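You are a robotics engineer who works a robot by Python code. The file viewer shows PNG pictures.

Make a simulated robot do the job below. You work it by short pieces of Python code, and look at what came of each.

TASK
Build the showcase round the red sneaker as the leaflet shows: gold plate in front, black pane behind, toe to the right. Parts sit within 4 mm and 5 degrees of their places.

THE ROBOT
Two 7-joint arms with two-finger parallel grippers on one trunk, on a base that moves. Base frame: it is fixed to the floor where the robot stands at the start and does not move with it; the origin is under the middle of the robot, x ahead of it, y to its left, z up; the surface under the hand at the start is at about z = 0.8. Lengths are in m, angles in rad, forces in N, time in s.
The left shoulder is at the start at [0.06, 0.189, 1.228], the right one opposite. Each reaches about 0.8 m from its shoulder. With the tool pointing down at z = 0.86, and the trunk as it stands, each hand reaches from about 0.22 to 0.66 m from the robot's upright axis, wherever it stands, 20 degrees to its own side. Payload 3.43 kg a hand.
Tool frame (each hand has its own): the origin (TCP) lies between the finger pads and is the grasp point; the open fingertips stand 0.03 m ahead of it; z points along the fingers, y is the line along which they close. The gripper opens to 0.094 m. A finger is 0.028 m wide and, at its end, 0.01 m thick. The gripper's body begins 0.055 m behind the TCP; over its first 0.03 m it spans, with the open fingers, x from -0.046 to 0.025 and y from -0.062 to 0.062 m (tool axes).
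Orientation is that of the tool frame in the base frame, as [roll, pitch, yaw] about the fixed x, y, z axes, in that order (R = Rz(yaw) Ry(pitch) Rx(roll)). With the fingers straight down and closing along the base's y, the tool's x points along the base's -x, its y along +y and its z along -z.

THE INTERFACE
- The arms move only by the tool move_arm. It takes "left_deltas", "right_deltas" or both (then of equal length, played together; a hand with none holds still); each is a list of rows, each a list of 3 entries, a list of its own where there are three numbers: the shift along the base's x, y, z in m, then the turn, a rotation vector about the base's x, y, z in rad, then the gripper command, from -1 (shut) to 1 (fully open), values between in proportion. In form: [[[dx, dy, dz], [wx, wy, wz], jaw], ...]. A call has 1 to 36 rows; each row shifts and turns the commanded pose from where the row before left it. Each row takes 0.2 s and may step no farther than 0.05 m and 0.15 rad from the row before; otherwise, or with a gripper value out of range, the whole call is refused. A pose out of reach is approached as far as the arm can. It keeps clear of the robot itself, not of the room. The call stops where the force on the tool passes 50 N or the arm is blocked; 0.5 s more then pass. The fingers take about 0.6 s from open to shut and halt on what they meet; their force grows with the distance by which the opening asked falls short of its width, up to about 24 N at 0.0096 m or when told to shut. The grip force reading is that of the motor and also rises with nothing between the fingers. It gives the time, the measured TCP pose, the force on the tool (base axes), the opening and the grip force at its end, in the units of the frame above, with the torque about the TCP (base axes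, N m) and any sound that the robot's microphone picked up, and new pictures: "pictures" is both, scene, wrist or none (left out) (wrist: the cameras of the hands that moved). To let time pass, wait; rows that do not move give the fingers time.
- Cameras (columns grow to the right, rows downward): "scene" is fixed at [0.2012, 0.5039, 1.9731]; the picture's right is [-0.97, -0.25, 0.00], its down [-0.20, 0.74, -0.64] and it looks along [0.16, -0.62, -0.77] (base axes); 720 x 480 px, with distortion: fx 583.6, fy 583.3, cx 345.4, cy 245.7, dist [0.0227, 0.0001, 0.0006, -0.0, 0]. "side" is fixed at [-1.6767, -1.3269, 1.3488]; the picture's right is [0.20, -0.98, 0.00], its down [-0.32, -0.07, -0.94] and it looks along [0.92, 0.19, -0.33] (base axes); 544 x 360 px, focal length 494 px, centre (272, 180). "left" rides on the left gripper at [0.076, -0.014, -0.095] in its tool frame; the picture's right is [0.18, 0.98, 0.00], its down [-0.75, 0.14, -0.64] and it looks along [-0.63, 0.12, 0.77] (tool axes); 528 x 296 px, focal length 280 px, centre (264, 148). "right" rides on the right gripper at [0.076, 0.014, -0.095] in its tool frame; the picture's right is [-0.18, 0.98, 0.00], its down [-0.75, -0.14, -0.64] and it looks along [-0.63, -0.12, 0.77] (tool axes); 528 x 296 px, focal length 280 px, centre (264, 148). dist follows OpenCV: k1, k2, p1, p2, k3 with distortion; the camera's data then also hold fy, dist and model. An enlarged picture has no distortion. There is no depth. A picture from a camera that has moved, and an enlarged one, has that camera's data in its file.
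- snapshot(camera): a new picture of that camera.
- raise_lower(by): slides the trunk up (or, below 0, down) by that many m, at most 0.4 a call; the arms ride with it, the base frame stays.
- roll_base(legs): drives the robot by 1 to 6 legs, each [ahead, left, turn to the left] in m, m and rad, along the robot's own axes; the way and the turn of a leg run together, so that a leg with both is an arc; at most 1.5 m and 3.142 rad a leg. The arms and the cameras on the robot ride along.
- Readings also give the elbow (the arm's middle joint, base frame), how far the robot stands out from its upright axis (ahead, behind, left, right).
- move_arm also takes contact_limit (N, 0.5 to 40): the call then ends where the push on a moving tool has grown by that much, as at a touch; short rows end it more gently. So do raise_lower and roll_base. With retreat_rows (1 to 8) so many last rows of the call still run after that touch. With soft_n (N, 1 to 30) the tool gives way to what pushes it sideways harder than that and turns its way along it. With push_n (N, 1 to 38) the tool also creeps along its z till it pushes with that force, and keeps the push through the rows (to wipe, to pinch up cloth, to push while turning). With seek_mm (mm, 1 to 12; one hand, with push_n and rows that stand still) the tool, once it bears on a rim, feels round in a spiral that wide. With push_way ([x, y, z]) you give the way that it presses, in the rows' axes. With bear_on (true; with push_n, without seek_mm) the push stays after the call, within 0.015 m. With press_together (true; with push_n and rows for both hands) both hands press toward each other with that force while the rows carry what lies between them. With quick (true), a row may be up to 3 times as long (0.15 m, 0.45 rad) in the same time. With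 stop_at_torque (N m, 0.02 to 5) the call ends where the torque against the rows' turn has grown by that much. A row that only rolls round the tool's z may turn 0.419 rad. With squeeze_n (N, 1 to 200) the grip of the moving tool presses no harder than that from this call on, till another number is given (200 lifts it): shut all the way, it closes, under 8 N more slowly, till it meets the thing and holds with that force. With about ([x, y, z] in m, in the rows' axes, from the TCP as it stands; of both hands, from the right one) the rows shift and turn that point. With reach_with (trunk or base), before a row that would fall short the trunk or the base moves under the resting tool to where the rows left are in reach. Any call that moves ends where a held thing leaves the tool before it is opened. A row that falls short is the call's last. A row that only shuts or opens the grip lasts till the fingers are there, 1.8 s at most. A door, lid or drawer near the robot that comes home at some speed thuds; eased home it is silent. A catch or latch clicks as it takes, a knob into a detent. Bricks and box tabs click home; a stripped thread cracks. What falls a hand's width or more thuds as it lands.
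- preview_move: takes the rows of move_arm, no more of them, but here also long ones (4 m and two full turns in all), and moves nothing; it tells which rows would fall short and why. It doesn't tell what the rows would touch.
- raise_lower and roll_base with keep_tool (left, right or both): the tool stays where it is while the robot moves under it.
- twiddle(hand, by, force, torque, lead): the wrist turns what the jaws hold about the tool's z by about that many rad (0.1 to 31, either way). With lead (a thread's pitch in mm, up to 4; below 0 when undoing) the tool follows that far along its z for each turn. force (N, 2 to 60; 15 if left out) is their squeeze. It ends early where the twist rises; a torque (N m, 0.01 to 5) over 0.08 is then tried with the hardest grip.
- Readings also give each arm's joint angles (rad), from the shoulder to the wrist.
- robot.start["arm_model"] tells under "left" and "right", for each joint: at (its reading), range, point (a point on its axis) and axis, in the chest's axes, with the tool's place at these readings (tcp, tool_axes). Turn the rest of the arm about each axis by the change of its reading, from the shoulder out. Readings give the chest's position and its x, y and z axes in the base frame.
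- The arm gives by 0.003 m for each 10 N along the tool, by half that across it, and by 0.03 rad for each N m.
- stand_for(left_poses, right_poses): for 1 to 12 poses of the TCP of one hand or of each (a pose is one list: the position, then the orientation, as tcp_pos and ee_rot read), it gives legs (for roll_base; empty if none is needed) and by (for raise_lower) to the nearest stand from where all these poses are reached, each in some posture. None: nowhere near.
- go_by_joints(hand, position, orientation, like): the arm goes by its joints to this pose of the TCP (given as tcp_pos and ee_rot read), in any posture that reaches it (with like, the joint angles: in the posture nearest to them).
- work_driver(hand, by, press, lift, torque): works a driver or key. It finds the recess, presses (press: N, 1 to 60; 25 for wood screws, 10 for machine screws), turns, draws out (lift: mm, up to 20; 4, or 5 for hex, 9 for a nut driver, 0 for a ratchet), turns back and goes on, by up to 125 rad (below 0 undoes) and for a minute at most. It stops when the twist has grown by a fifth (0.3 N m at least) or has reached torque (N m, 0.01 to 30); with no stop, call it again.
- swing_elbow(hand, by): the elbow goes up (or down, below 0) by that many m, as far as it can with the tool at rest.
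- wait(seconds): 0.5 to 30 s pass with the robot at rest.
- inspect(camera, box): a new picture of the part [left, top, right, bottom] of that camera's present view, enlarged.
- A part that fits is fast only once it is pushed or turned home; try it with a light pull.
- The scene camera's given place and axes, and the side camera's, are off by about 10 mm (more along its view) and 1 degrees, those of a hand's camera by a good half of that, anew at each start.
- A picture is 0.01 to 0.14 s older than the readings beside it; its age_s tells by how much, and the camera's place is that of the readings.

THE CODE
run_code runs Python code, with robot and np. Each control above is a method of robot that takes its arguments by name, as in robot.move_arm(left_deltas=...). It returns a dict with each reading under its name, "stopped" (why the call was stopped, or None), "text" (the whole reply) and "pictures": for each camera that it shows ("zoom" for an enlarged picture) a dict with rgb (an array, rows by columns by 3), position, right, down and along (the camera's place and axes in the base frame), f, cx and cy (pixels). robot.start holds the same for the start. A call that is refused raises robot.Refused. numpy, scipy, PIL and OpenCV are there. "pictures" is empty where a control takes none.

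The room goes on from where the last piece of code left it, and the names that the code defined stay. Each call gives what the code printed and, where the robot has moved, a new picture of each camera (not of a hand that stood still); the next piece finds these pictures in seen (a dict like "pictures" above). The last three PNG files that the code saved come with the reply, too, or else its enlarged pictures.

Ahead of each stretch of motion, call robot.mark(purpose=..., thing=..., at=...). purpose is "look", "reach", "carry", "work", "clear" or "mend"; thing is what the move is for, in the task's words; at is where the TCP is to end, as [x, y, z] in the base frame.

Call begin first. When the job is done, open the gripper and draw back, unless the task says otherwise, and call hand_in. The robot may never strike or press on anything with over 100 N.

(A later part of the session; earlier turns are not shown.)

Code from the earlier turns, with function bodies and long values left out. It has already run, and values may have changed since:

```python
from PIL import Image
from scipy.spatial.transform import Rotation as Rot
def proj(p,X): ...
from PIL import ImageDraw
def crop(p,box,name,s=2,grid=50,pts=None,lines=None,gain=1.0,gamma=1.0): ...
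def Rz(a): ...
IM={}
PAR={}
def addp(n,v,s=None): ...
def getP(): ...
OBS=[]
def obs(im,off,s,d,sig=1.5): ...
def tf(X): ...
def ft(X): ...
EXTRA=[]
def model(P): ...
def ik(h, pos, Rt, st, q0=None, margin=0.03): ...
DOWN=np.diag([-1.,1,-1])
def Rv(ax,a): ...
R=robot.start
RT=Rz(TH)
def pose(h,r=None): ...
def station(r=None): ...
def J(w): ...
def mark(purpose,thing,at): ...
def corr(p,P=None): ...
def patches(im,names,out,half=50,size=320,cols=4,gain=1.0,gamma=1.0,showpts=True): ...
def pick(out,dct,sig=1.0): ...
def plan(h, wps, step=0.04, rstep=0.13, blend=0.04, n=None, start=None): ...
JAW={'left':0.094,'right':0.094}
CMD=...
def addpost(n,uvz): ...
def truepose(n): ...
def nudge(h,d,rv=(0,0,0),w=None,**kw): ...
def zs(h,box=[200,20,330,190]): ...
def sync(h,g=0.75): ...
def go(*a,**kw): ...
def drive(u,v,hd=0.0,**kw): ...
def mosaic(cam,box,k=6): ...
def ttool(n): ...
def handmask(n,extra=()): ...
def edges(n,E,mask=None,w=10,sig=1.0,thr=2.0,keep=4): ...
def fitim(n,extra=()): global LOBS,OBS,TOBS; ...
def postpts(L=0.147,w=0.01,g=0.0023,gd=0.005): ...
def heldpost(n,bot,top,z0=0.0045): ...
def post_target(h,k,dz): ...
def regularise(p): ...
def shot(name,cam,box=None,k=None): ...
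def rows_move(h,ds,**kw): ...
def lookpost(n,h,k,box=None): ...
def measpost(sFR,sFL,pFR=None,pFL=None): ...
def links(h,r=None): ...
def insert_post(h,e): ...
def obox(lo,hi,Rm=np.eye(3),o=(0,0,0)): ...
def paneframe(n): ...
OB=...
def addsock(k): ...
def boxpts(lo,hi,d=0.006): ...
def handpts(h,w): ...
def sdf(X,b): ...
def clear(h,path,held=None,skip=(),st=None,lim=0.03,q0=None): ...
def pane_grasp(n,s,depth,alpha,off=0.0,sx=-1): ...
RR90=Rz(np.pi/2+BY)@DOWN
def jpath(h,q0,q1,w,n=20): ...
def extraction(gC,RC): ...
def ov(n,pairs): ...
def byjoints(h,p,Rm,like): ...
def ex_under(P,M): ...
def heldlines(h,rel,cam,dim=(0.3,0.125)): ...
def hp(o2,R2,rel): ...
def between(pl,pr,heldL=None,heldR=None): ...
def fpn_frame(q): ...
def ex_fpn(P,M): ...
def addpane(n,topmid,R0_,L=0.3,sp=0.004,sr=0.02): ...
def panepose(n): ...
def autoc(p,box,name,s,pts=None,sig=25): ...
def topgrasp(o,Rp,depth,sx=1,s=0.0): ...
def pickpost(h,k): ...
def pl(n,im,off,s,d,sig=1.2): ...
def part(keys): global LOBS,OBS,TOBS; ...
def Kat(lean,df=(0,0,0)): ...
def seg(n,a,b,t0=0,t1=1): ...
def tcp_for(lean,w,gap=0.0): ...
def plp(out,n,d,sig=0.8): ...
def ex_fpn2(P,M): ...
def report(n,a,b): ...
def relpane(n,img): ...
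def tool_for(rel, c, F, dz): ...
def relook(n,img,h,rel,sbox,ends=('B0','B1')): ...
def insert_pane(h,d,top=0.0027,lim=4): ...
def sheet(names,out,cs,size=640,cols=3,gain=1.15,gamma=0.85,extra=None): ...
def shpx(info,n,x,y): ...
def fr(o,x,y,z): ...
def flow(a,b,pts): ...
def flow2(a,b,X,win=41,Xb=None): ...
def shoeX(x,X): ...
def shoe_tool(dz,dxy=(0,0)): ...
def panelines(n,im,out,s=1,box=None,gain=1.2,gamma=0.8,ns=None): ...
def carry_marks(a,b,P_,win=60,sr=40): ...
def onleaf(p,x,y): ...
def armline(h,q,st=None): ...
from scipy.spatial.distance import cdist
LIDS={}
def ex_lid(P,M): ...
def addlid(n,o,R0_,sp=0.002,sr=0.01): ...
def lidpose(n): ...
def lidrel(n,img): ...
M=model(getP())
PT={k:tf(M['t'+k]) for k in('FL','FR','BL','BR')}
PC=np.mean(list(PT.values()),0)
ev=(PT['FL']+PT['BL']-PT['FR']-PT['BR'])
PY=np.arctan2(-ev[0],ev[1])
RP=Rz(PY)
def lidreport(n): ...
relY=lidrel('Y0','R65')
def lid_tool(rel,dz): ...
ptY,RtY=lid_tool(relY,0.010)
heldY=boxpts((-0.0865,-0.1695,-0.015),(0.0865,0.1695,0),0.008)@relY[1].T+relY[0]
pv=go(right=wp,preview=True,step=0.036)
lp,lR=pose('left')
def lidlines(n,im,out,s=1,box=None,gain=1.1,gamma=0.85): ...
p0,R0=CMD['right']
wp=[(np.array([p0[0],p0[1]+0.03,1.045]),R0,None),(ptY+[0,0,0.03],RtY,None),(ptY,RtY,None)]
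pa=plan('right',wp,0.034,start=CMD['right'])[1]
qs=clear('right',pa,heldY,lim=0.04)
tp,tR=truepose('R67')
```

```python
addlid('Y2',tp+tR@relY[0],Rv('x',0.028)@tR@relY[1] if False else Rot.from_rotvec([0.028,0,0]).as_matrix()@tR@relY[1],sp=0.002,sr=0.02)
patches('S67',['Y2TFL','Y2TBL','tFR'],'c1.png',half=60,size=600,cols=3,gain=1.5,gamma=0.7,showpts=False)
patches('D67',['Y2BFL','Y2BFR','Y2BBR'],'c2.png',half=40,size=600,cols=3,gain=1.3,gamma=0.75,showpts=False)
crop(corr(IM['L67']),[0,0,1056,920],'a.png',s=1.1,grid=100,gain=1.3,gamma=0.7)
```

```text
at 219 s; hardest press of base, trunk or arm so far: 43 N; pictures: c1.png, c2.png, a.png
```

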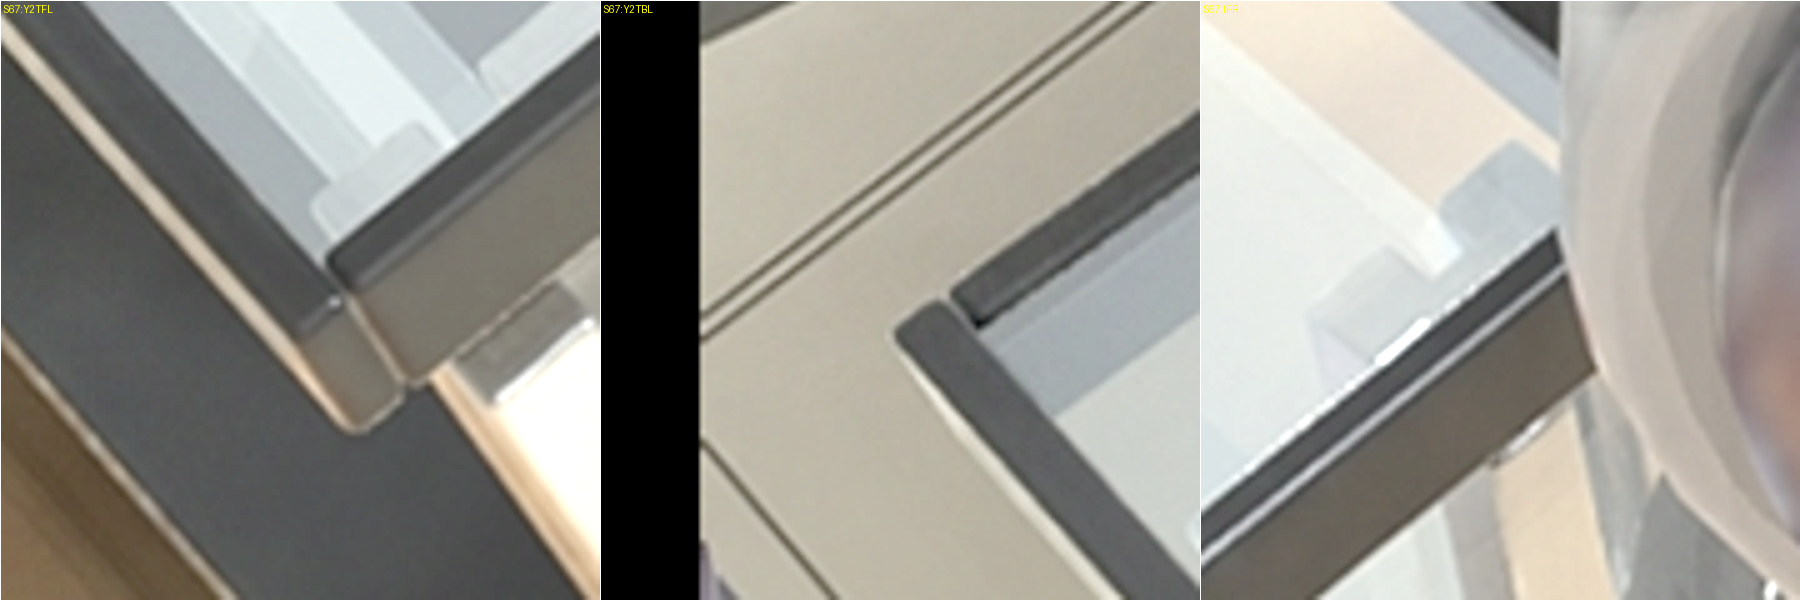

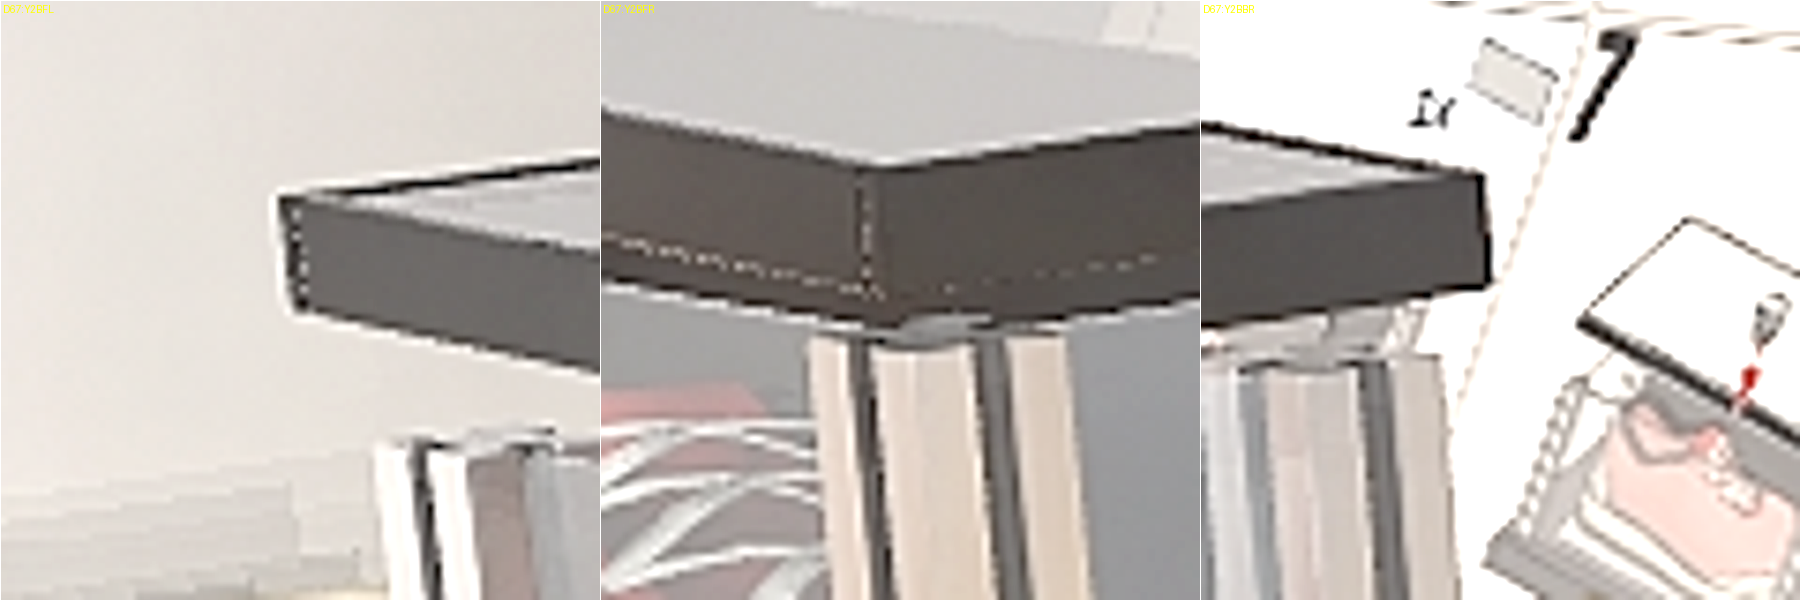

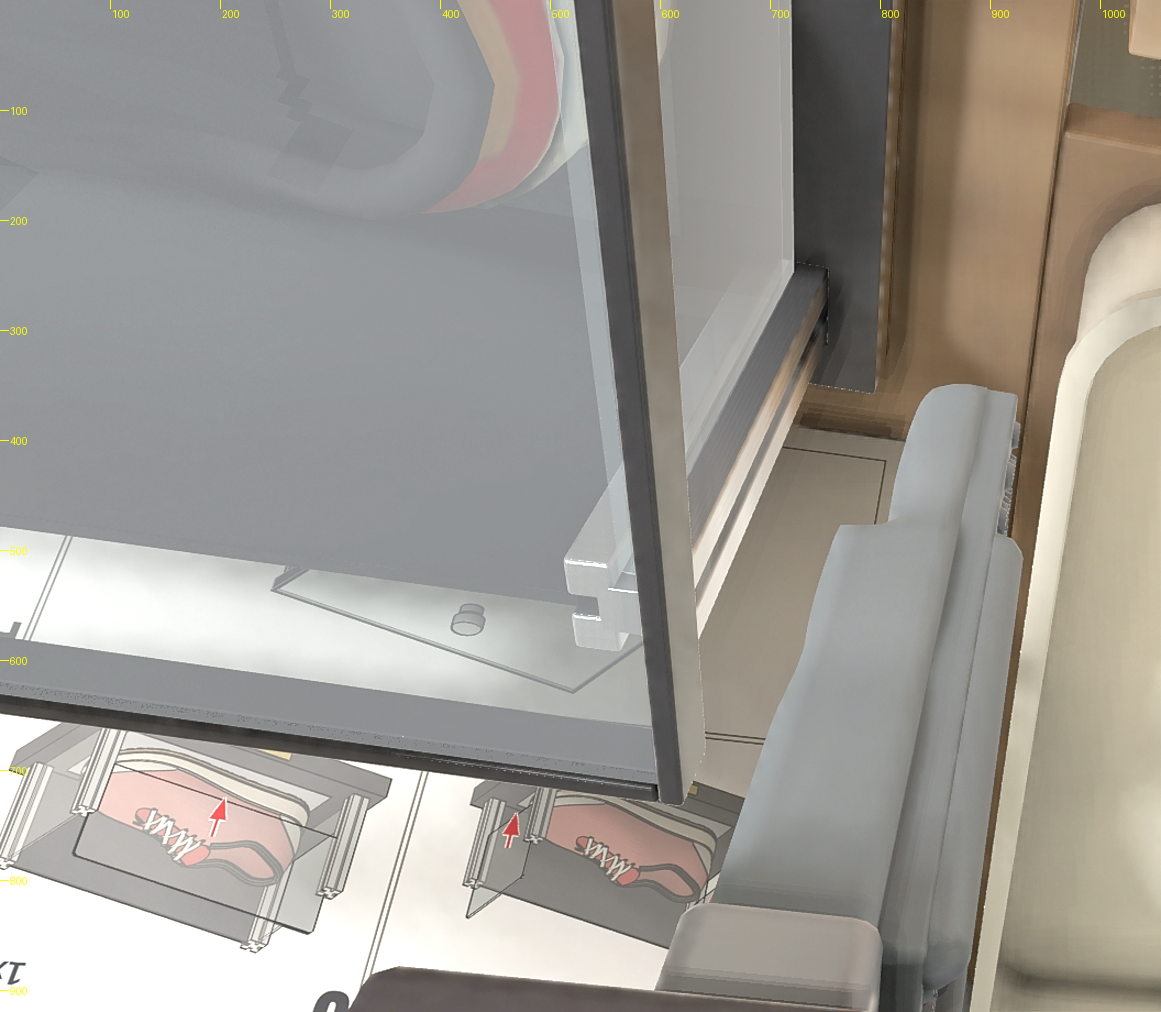

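```python
plp('c1.png','Y2',{'BFL-BBL':[(15,57),(180,240),(335,412),(960,432),(1112,590)],'BFL-BFR':[(420,380),(590,243),(1335,587),(1590,374)],'IFL-IFR':[(345,242),(590,42),(1215,502),(1550,233)],'TBL-TBR':[(965,279),(1190,119)],'IFL-IBL':[(985,335),(1190,572)],'IFR-IBR':[(1495,5),(1555,52)]},sig=0.6)
pick('c1.png',{'tFRBR':(1513,139),'tFRBL':(1307,312),'tFLBL':(308,205),'tFLFL':(497,405)},sig=0.7)
plp('c2.png','Y2',{'BFL-BFR':[(330,319),(590,372),(620,237),(860,289)],'BFR-BBR':[(950,289),(1150,260),(1220,324),(1480,290)],'TFL-BFL':[(279,200),(290,300)],'TBR-BBR':[(1484,180),(1494,282)],'TFL-TBL':[(330,189),(590,157)],'TBL-TBR':[(1215,122),(1460,169)]},sig=0.6)
pl('Y2','L67',(0,0),1.1,{'BFL-BBL':[(657,10),(680,370),(704,750)],'TFL-TBL':[(613,10),(650,420),(683,790)],'TBL-TBR':[(10,715),(340,759),(670,803)],'IFL-IBL':[(578,10),(620,440),(658,780)]},sig=2)
obs('L67',(0,0),1.1,{'tBLFR':(564,559),'tBLBR':(576,646),'bBL':(874,392)},sig=1.5)
part(['fpn_Y2','n_L67','ldim']);o_,R_=lidreport('Y2')
M=model(getP())
for n_ in('S67','L67'):
    p=corr(IM[n_]);print([(o[1],(proj(p,M[o[1]])[0]-o[2:4]).round(1)) for o in OBS if o[0]==n_])
relY2=lidrel('Y2','R67');print(relY2[0],Rot.from_matrix(relY2[1]@relY[1].T).as_rotvec())
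pt2,Rt2=lid_tool(relY2,0.004);tp,tR=truepose('R67');dp=pt2-tp;dr=Rot.from_matrix(Rt2@tR.T).as_rotvec();print(dp,dr)
rws=[[ft(dp/3).tolist(),ft(dr/3).tolist(),J(0)]]*3+[[ft([0,0,-0.006]).tolist(),[0,0,0],J(0)]]*3
print(robot.preview_move(right_deltas=rws)['text'])
print(ik('right',pt2,Rt2,station(),np.array(R['right_joint angles']),margin=0.0))
```

```text
ldim [0.0863 0.1691 0.02   0.045 ] +- [0.0002 0.0001 0.05   0.05  ]
n_L67 [ 0.0001 -0.0003 -0.     -0.0003 -0.0003 -0.    ] +- [0.0003 0.0003 0.0004 0.0009 0.001  0.0009]
fpn_Y2 [ 0.6241  0.3203  0.9766 -0.0084 -0.0008 -0.0033] +- [0.0002 0.0001 0.0002 0.0011 0.0026 0.0008]
rms 1.5158459432865592 [('S67', 'Y2BFL-Y2BFR', [-2.0]), ('S67', 'Y2IFL-Y2IFR', [1.9]), ('S67', 'Y2IFL-Y2IFR', [1.5]), ('S67', 'Y2IFL-Y2IBL', [1.6])]
centre off mm [ 0.6  2.5 25.5] turn needed [-0.0213 -0.0021  0.0003]
   FL play u,v mm 0.8 4.0 rim over post 14.4
   FR play u,v mm 0.9 -1.9 rim over post 6.9
   BL play u,v mm 1.9 3.5 rim over post 14.1
   BR play u,v mm 1.8 -1.8 rim over post 6.4
[('tFRBR', array([-0.3,  0. ])), ('tFRBL', array([-1. , -0.2])), ('tFLBL', array([ 0.3, -0.6])), ('tFLFL', array([-0.9,  0.5]))]
[('tBLFR', array([-1.1,  0.1])), ('tBLBR', array([ 0. , -0.2])), ('bBL', array([-1.4,  2.9]))]
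[-0.001   0.0006  0.0333] [ 0.0002 -0.0197  0.0034]
[-0.0007 -0.0018 -0.0064] [-0.0213 -0.0021  0.0003]
every row is in reach
(array([-0.9963,  1.3381,  0.1442,  0.7272, -0.0174,  0.9447, -0.527 ]), np.float64(1.116943727723151e-08), np.float64(4.0064353432462244e-08))
at 219 s; hardest press of base, trunk or arm so far: 43 N; pictures: scene, side
```

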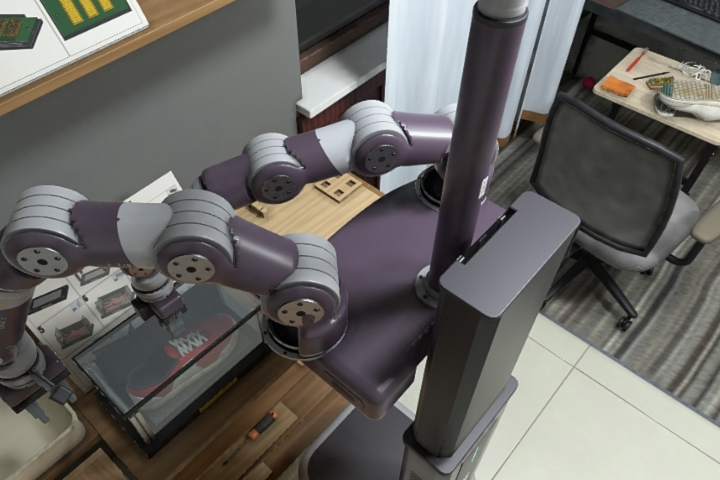

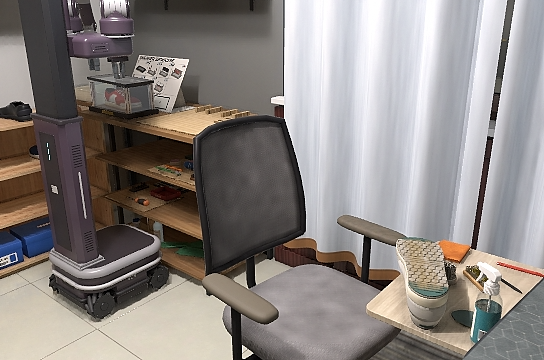

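```python
rows_move('right',[list(dp*f)+list(dr*g) for f,g in((0.3,0.4),(0.35,0.4),(0.35,0.2),(0,0))])
print(R['right_joint angles'])
shot('S68','scene',[55,235,290,440]);shot('D68','side',[80,55,165,120]);shot('L68','left',[0,0,264,230]);shot('R68','right',[0,0,528,230])
tp,tR=truepose('R68');addlid('Y3',tp+tR@relY2[0],tR@relY2[1],sp=0.002,sr=0.01);lidreport('Y3')
patches('S68',['Y3TFL','Y3TBL','tFR'],'c1.png',half=60,size=600,cols=3,gain=1.5,gamma=0.7,showpts=False)
patches('D68',['Y3BFL','Y3BFR','Y3BBR'],'c2.png',half=40,size=600,cols=3,gain=1.3,gamma=0.75,showpts=False)
crop(corr(IM['L68']),[0,0,1056,920],'a.png',s=1.1,grid=100,gain=1.3,gamma=0.7)
```

```text
t 220.4 stopped None st [0.2647 0.0434 0.0039 1.325 ]
  right [0.6244 0.3167 1.0031] rot [-0.0175  0.0092  1.5352] F [-0.5  0.4 -2.2] T [-0.02 -0.01 -0.04] w 0.0292 g 24.0
   ["right joints allow a turn about the tool's z of: [3.491, -2.443]", 'hardest press of base, trunk or arm so far: 43 N', 'stops so far: 1']
[-0.998, 1.312, 0.208, 0.677, -0.017, 0.953, -0.524]
centre off mm [ 0.1 -0.2 18.1] turn needed [-0.0025 -0.0021  0.0024]
   FL play u,v mm 0.9 1.2 rim over post 3.8
   FR play u,v mm 1.7 1.0 rim over post 2.7
   BL play u,v mm 1.8 0.4 rim over post 3.6
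   BR play u,v mm 1.0 1.4 rim over post 2.2
at 220 s; hardest press of base, trunk or arm so far: 43 N; pictures: scene, right, side, c1.png, c2.png, a.png
```

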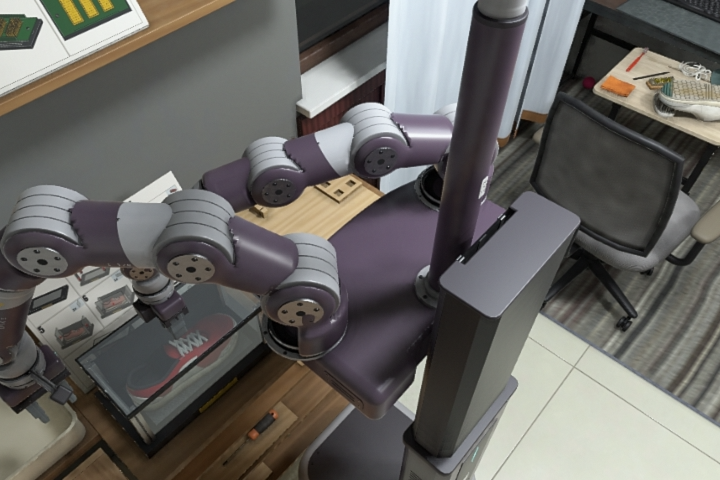

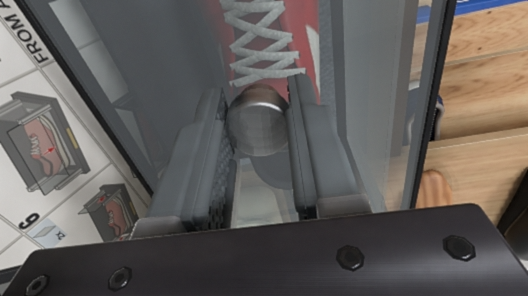

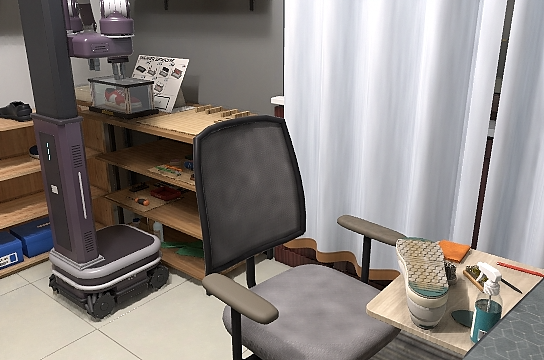

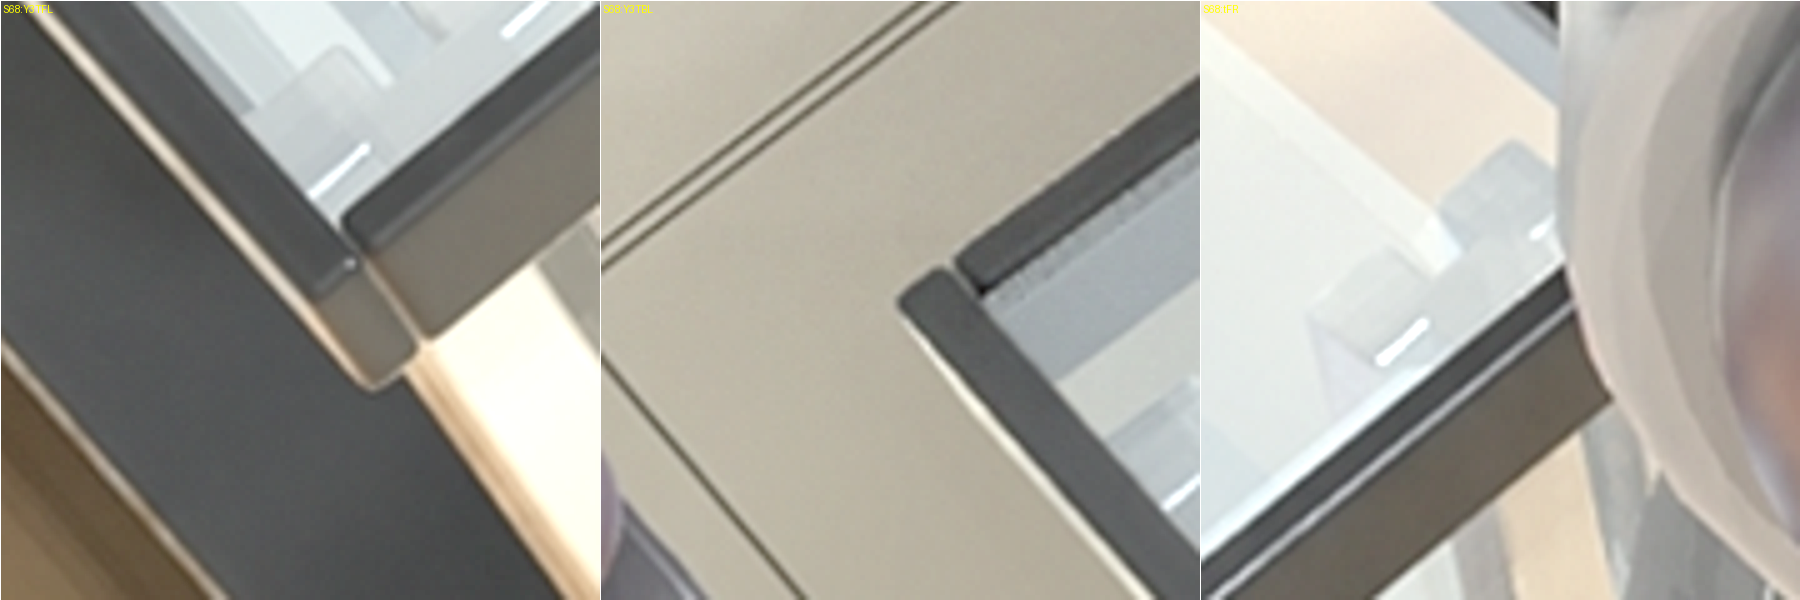

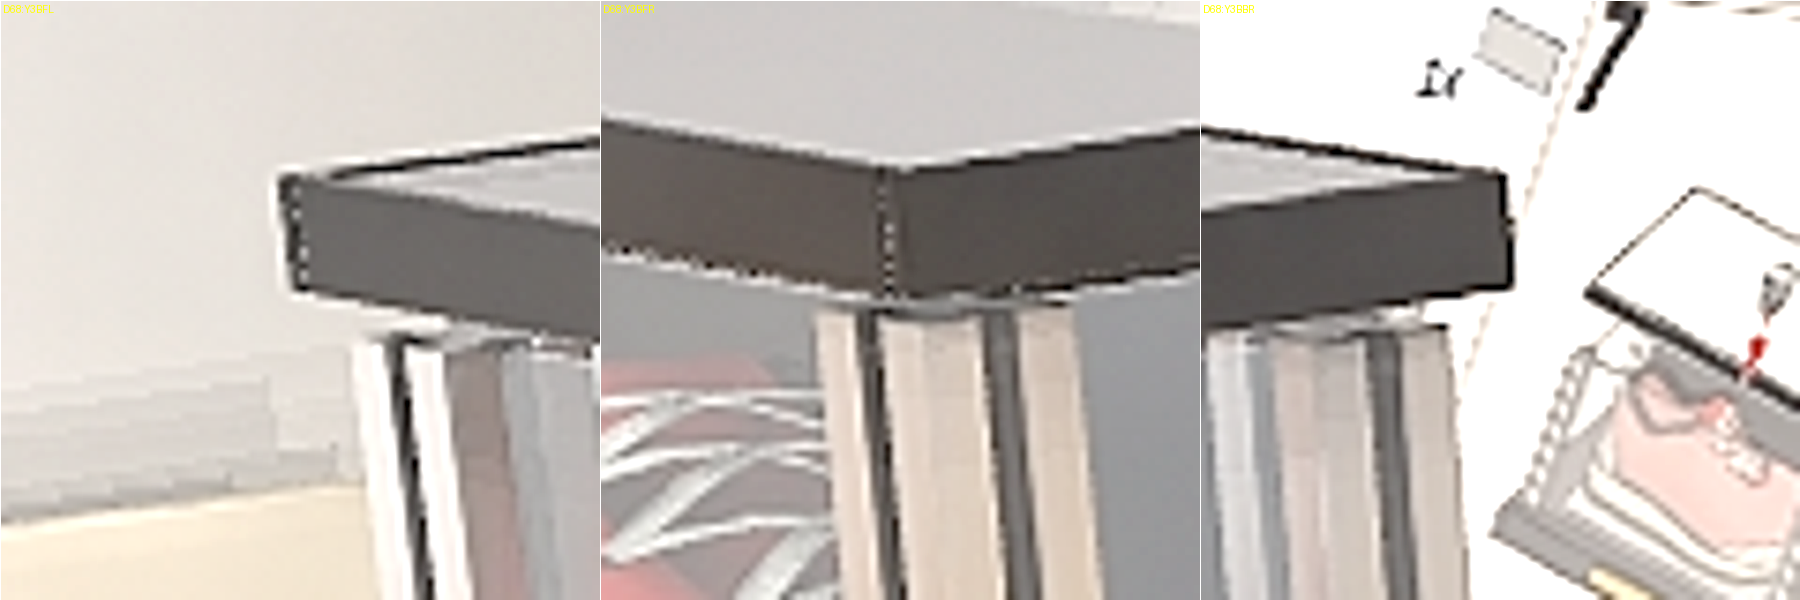

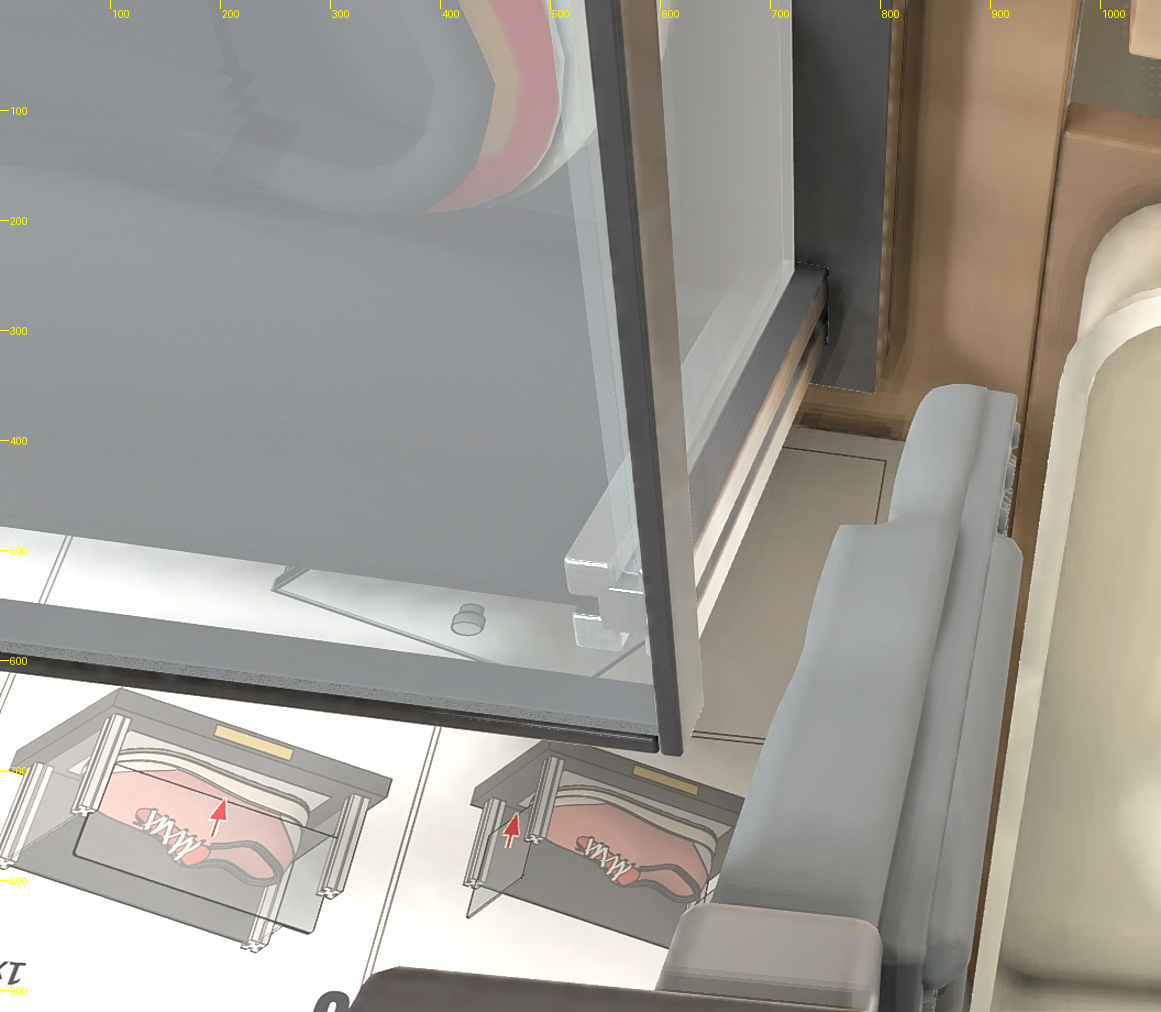

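```python
plp('c1.png','Y3',{'BFL-BBL':[(45,25),(200,202),(352,368),(965,398),(1138,588)],'BFL-BFR':[(440,335),(590,213),(1370,592),(1605,403)],'IFL-IFR':[(360,202),(590,12),(1215,543),(1555,272)],'TBL-TBR':[(972,245),(1190,84)],'IFL-IBL':[(992,302),(1190,535)]},sig=0.6)
plp('c2.png','Y3',{'BFL-BFR':[(330,295),(590,338),(620,253),(860,297)],'BFR-BBR':[(1050,292),(1180,272),(1220,327),(1500,289)],'TFL-BFL':[(278,180),(289,280)],'TBR-BBR':[(1505,180),(1515,282)],'TFL-TBL':[(330,170),(590,137)],'TBL-TBR':[(1215,128),(1480,170)]},sig=0.6)
pl('Y3','L68',(0,0),1.1,{'BFL-BBL':[(660,10),(681,370),(702,705)],'TFL-TBL':[(622,10),(655,420),(682,745)],'TBL-TBR':[(10,673),(340,713),(670,754)],'IFL-IBL':[(591,10),(628,440),(658,735)]},sig=2)
obs('L68',(0,0),1.1,{'tBLFR':(565,558),'tBLBR':(577,646),'bBL':(875,392)},sig=1.5)
part(['fpn_Y3','n_L68']);o_,R_=lidreport('Y3')
```

```text
n_L68 [ 0.0001 -0.0004  0.0003 -0.0004 -0.0001  0.0006] +- [0.0003 0.0003 0.0004 0.001  0.001  0.0009]
fpn_Y3 [ 0.624   0.3174  0.9699  0.0007 -0.001   0.0023] +- [0.0002 0.0001 0.0002 0.0011 0.0016 0.0008]
rms 1.6436960327850494 [('S68', 'Y3BFL-Y3BFR', [-2.6]), ('S68', 'Y3BFL-Y3BFR', [-1.7]), ('S68', 'Y3IFL-Y3IFR', [1.6]), ('S68', 'Y3IFL-Y3IFR', [1.5]), ('S68', 'Y3IFL-Y3IBL', [3.2]), ('S68', 'Y3IFL-Y3IBL', [2.0]), ('D68', 'Y3BFL-Y3BFR', [-1.6]), ('D68', 'Y3BFL-Y3BFR', [-1.9]), ('D68', 'Y3BFR-Y3BBR', [-1.7])]
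centre off mm [ 0.4 -0.4 18.7] turn needed [-0.0031 -0.0011  0.0001]
   FL play u,v mm 0.9 0.9 rim over post 4.5
   FR play u,v mm 1.0 1.3 rim over post 3.1
   BL play u,v mm 1.8 0.4 rim over post 4.4
   BR play u,v mm 1.7 1.4 rim over post 2.8
at 220 s; hardest press of base, trunk or arm so far: 43 N; pictures: none, as the robot has not moved
```

```python
z0=pose('right')[0][2]
rows_move('right',[[-0.0004,0.0004,-0.001],[0,0,-0.002],[0,0,-0.003],[0,0,-0.003],[0,0,-0.003],[0,0,-0.002],[0,0,-0.002],[0,0,-0.0015],[0,0,-0.0015]],contact_limit=5)
print('down',z0-pose('right')[0][2],R['right_joint angles'])
shot('S69','scene',[55,245,290,465]);shot('D69','side',[80,55,165,120]);shot('L69','left',[0,0,264,230])
addlid('Y4',PC+[0,0,0.003],RP,sp=0.003,sr=0.02)
lidlines('Y4','D69','c.png',s=2.6);lidlines('Y4','S69','b.png',s=1.0,gain=1.2,gamma=0.75);lidlines('Y4','L69','a.png',s=1.1,gain=1.3,gamma=0.7)
```

```text
t 222.7 stopped stopped in row 9 (right hand): the force on the tool changed by as much as was asked; the commanded pose now lies on the row's line, as far along as the tool got st [0.2649 0.0435 0.0038 1.325 ]
  right [0.6233 0.3175 0.9894] rot [-0.0175  0.0092  1.5352] F [ 0.3 -0.5 -1.7] T [-0.04  0.09 -0.02] w 0.0292 g 23.8
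   ["right joints allow a turn about the tool's z of: [3.491, -2.443]", 'hardest press of base, trunk or arm so far: 43 N', 'stops so far: 1', "stopped in row 9 (right hand): the force on the tool changed by as much as was asked; the commanded pose now lies on the row's line, as far along as the tool got"]
down 0.013700000000000045 [-1.0, 1.367, 0.19, 0.641, -0.016, 0.953, -0.522]
at 223 s; hardest press of base, trunk or arm so far: 43 N; pictures: scene, right, side, c.png, b.png, a.png
```

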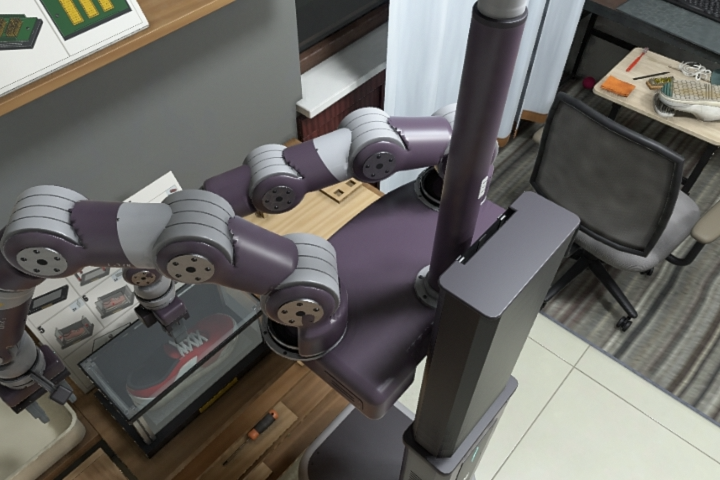

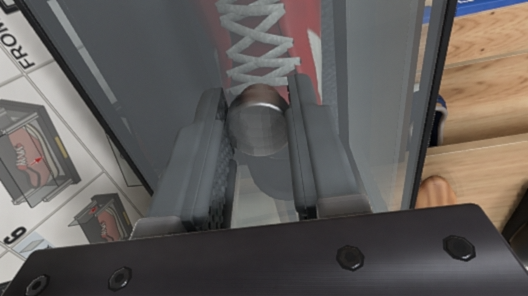

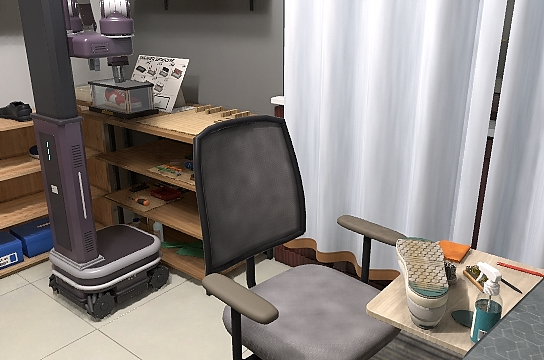

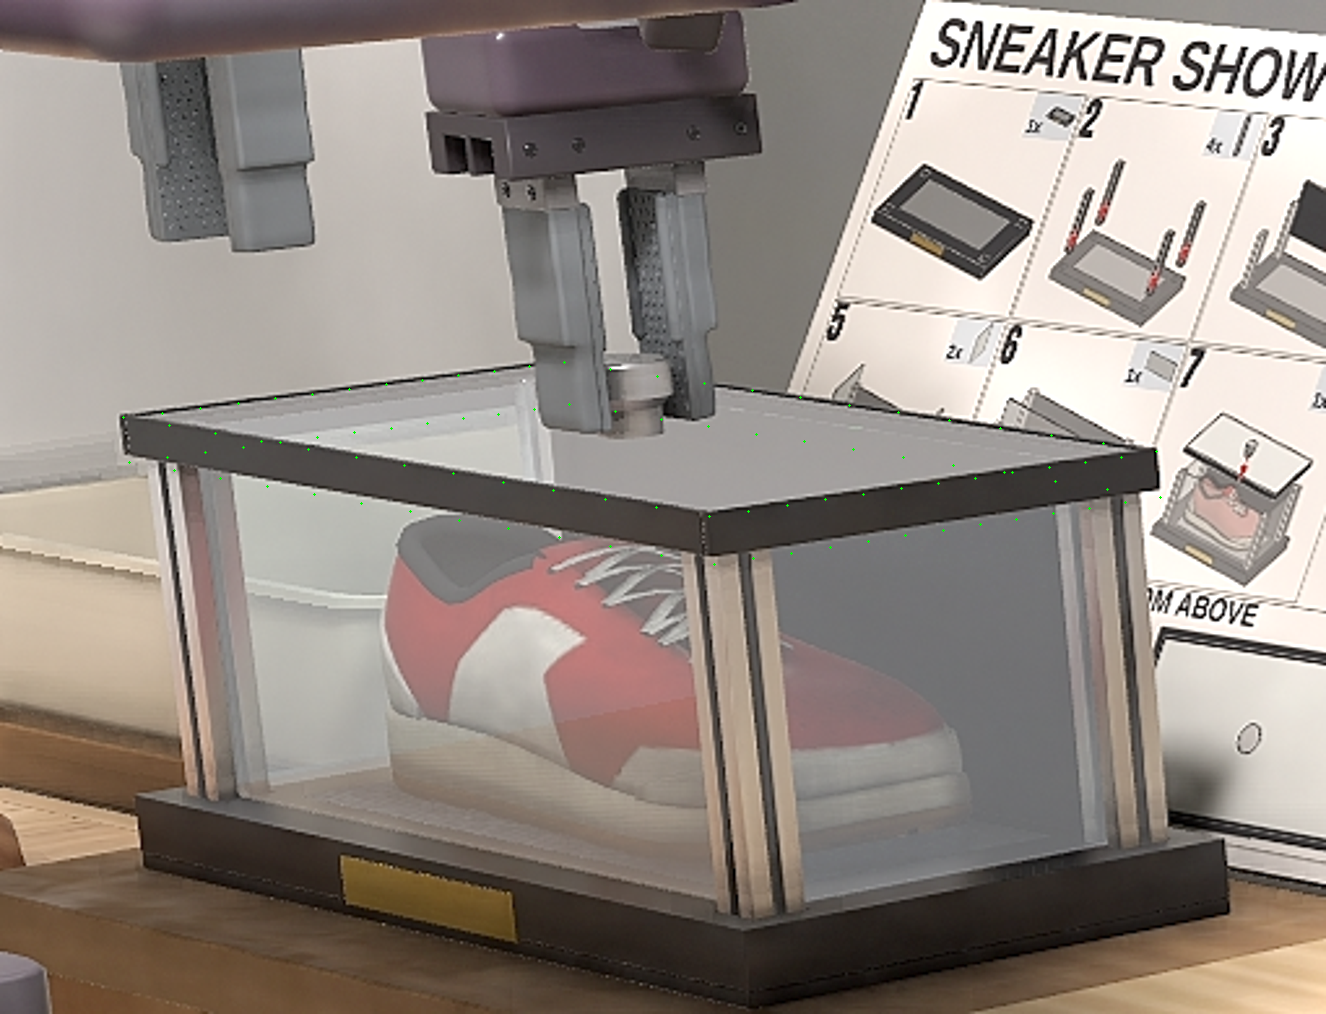

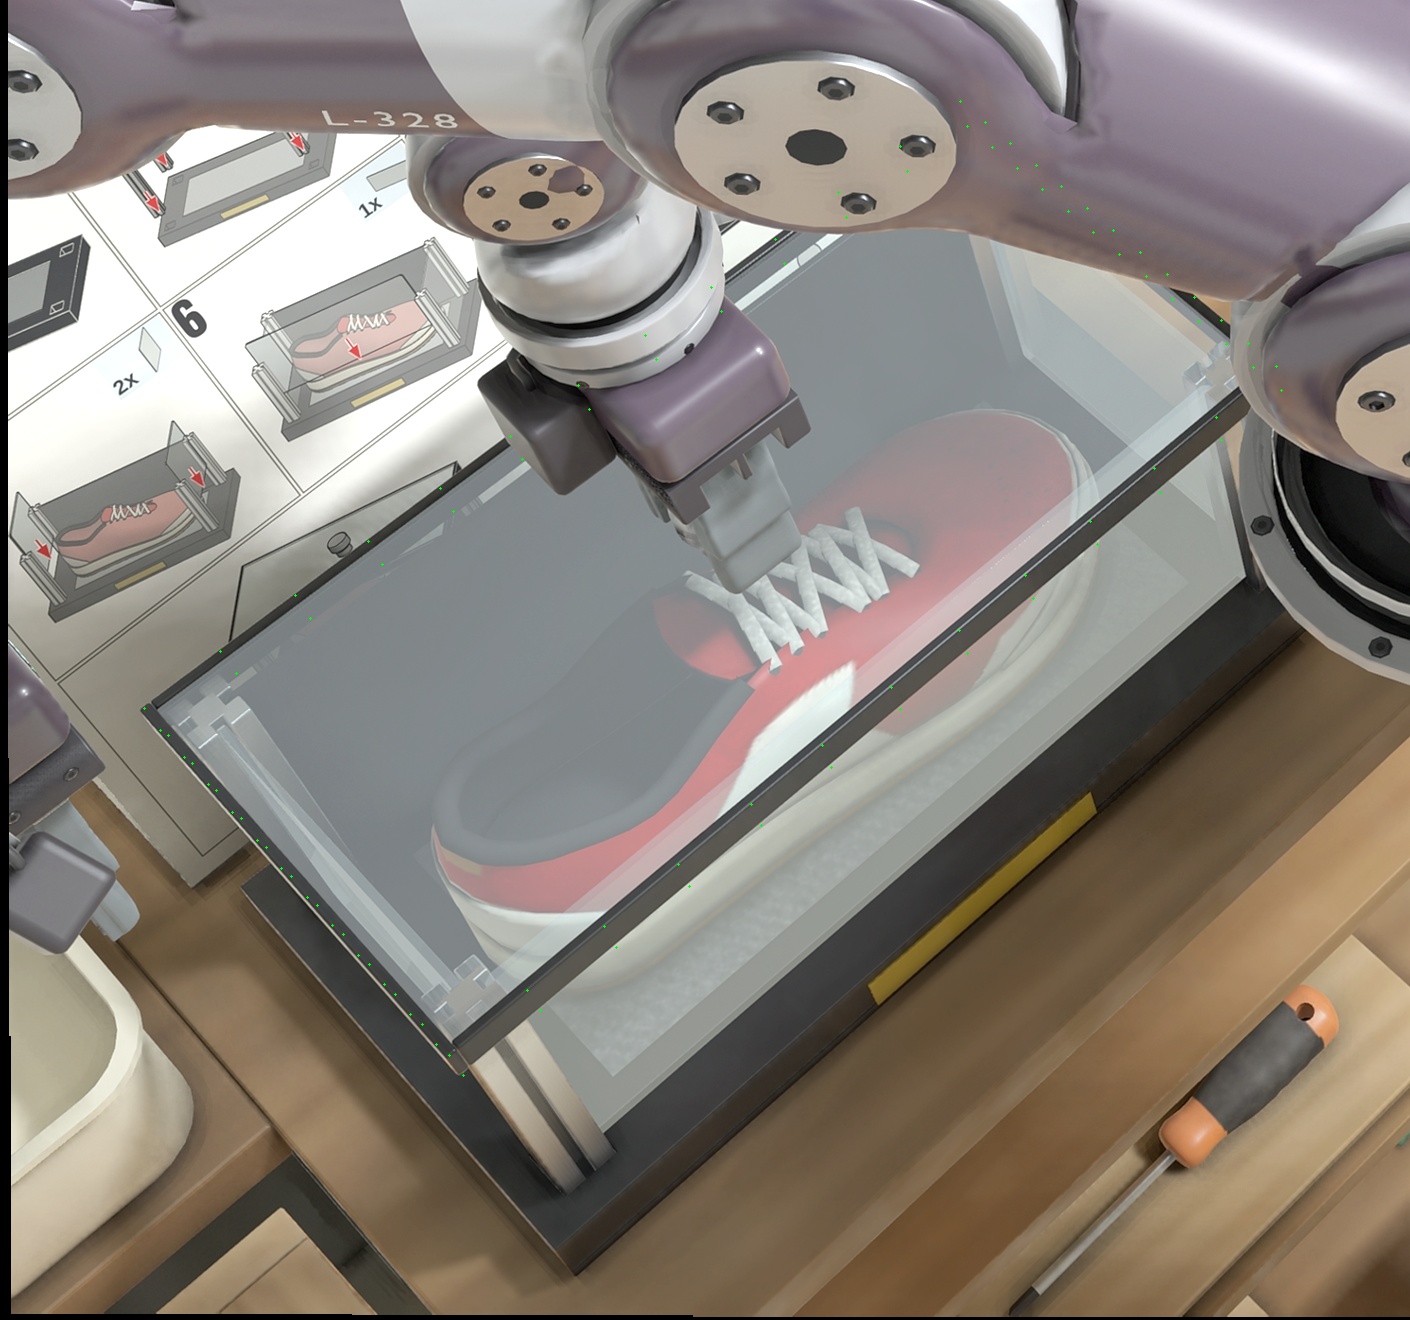

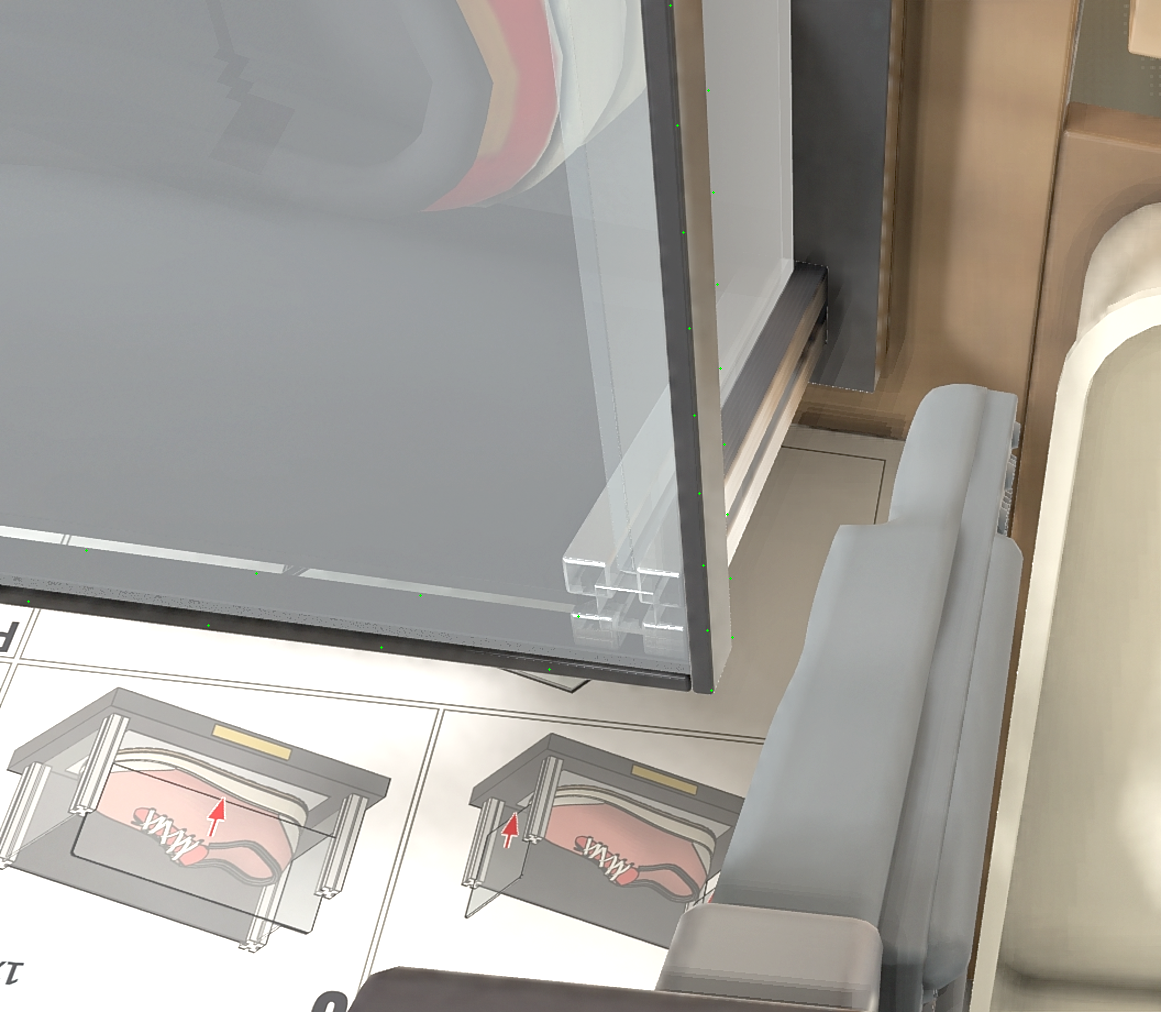

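```python
OB['lid']=obox((-0.0865,-0.1695,0.939),(0.0865,0.1695,0.956),RP,(PC[0],PC[1],0));OB['knob']=obox((-0.015,-0.015,0.954),(0.015,0.015,0.98),RP,(PC[0],PC[1],0))
cam=tf(corr(IM['S69'])['position'])
for tgt in[(0.62,0.545,1.11),(0.58,0.54,1.11),(0.55,0.54,1.11),(0.52,0.52,1.11)]:
    q_=clear('left',[(np.array(tgt),DOWN,0.06)],lim=0.15)[-1];A_=armline('left',q_)
    print('   sight',{k:round(cdist(A_,np.linspace(cam,PT[k],200)).min(),3) for k in('FL','BL','FR')})
p0,R0=CMD['right'];JAW0=JAW['right'];JAW['right']=0.05
wpR=[(p0+[-0.003,-0.005,0.06],RR90,0.05),((0.57,-0.04,1.08),RR90,0.08)]
pv=go(right=wpR,preview=True,step=0.04);JAW['right']=JAW0
qs=clear('right',pv['right'][1],lim=0.03);print(np.array(qs).round(2))
```

```text
left ik err 0.0 mm q end [ 0.8   0.68  0.25  1.6  -0.    0.61 -0.81] {'fore/shelfL': (28, 0), 'hand/shelfL': (53, 0), 'hand/lid': (125, 0), 'fore/shelfB': (126, 0), 'hand/endL': (132, 0), 'hand/postFL': (137, 0), 'upper/shelfL': (138, 0), 'hand/postBL': (140, 0), 'hand/front': (144, 0), 'hand/black': (148, 0)}
   sight {'FL': np.float64(0.153), 'BL': np.float64(0.07), 'FR': np.float64(0.059)}
left ik err 0.0 mm q end [ 0.87  0.62  0.24  1.76 -0.    0.52 -0.87] {'fore/shelfL': (32, 0), 'hand/shelfL': (57, 0), 'hand/lid': (124, 0), 'hand/postFL': (129, 0), 'hand/endL': (131, 0), 'hand/front': (133, 0), 'upper/shelfL': (136, 0)}
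   sight {'FL': np.float64(0.119), 'BL': np.float64(0.057), 'FR': np.float64(0.059)}
left ik err 0.0 mm q end [ 0.93  0.52  0.37  1.76 -0.    0.49 -0.93] {'fore/shelfL': (32, 0), 'hand/shelfL': (57, 0), 'hand/lid': (124, 0), 'hand/postFL': (129, 0), 'hand/endL': (131, 0), 'hand/front': (133, 0), 'upper/shelfL': (137, 0)}
   sight {'FL': np.float64(0.097), 'BL': np.float64(0.054), 'FR': np.float64(0.061)}
left ik err 0.0 mm q end [ 0.96  0.39  0.49  1.84 -0.    0.43 -0.96] {'fore/shelfL': (51, 0), 'hand/shelfL': (72, 0), 'hand/lid': (124, 0), 'hand/postFL': (128, 0), 'hand/front': (131, 0), 'hand/endL': (131, 0), 'upper/shelfL': (148, 0)}
   sight {'FL': np.float64(0.064), 'BL': np.float64(0.032), 'FR': np.float64(0.063)}
12 every row is in reach
right ik err 0.0 mm q end [-0.4   0.11  0.9   1.9   0.01  0.24 -1.17] {'hand/knob': (9, 0), 'hand/lid': (24, 0)}
[[-0.99  1.26  0.26  0.69 -0.01  0.94 -0.54]
 [-0.99  1.1   0.34  0.78  0.    0.92 -0.57]
 [-0.96  0.94  0.44  0.95  0.    0.82 -0.6 ]
 [-0.93  0.79  0.53  1.11  0.    0.71 -0.63]
 [-0.89  0.67  0.61  1.25  0.    0.62 -0.67]
 [-0.84  0.55  0.67  1.37  0.    0.54 -0.72]
 [-0.78  0.45  0.73  1.49  0.    0.47 -0.78]
 [-0.72  0.36  0.78  1.6   0.    0.4  -0.84]
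 [-0.64  0.28  0.82  1.7   0.    0.35 -0.92]
 [-0.55  0.2   0.86  1.79  0.    0.3  -1.01]
 [-0.45  0.14  0.88  1.87  0.01  0.26 -1.11]
 [-0.4   0.11  0.9   1.9   0.01  0.24 -1.17]]
at 223 s; hardest press of base, trunk or arm so far: 43 N; pictures: scene, side
```

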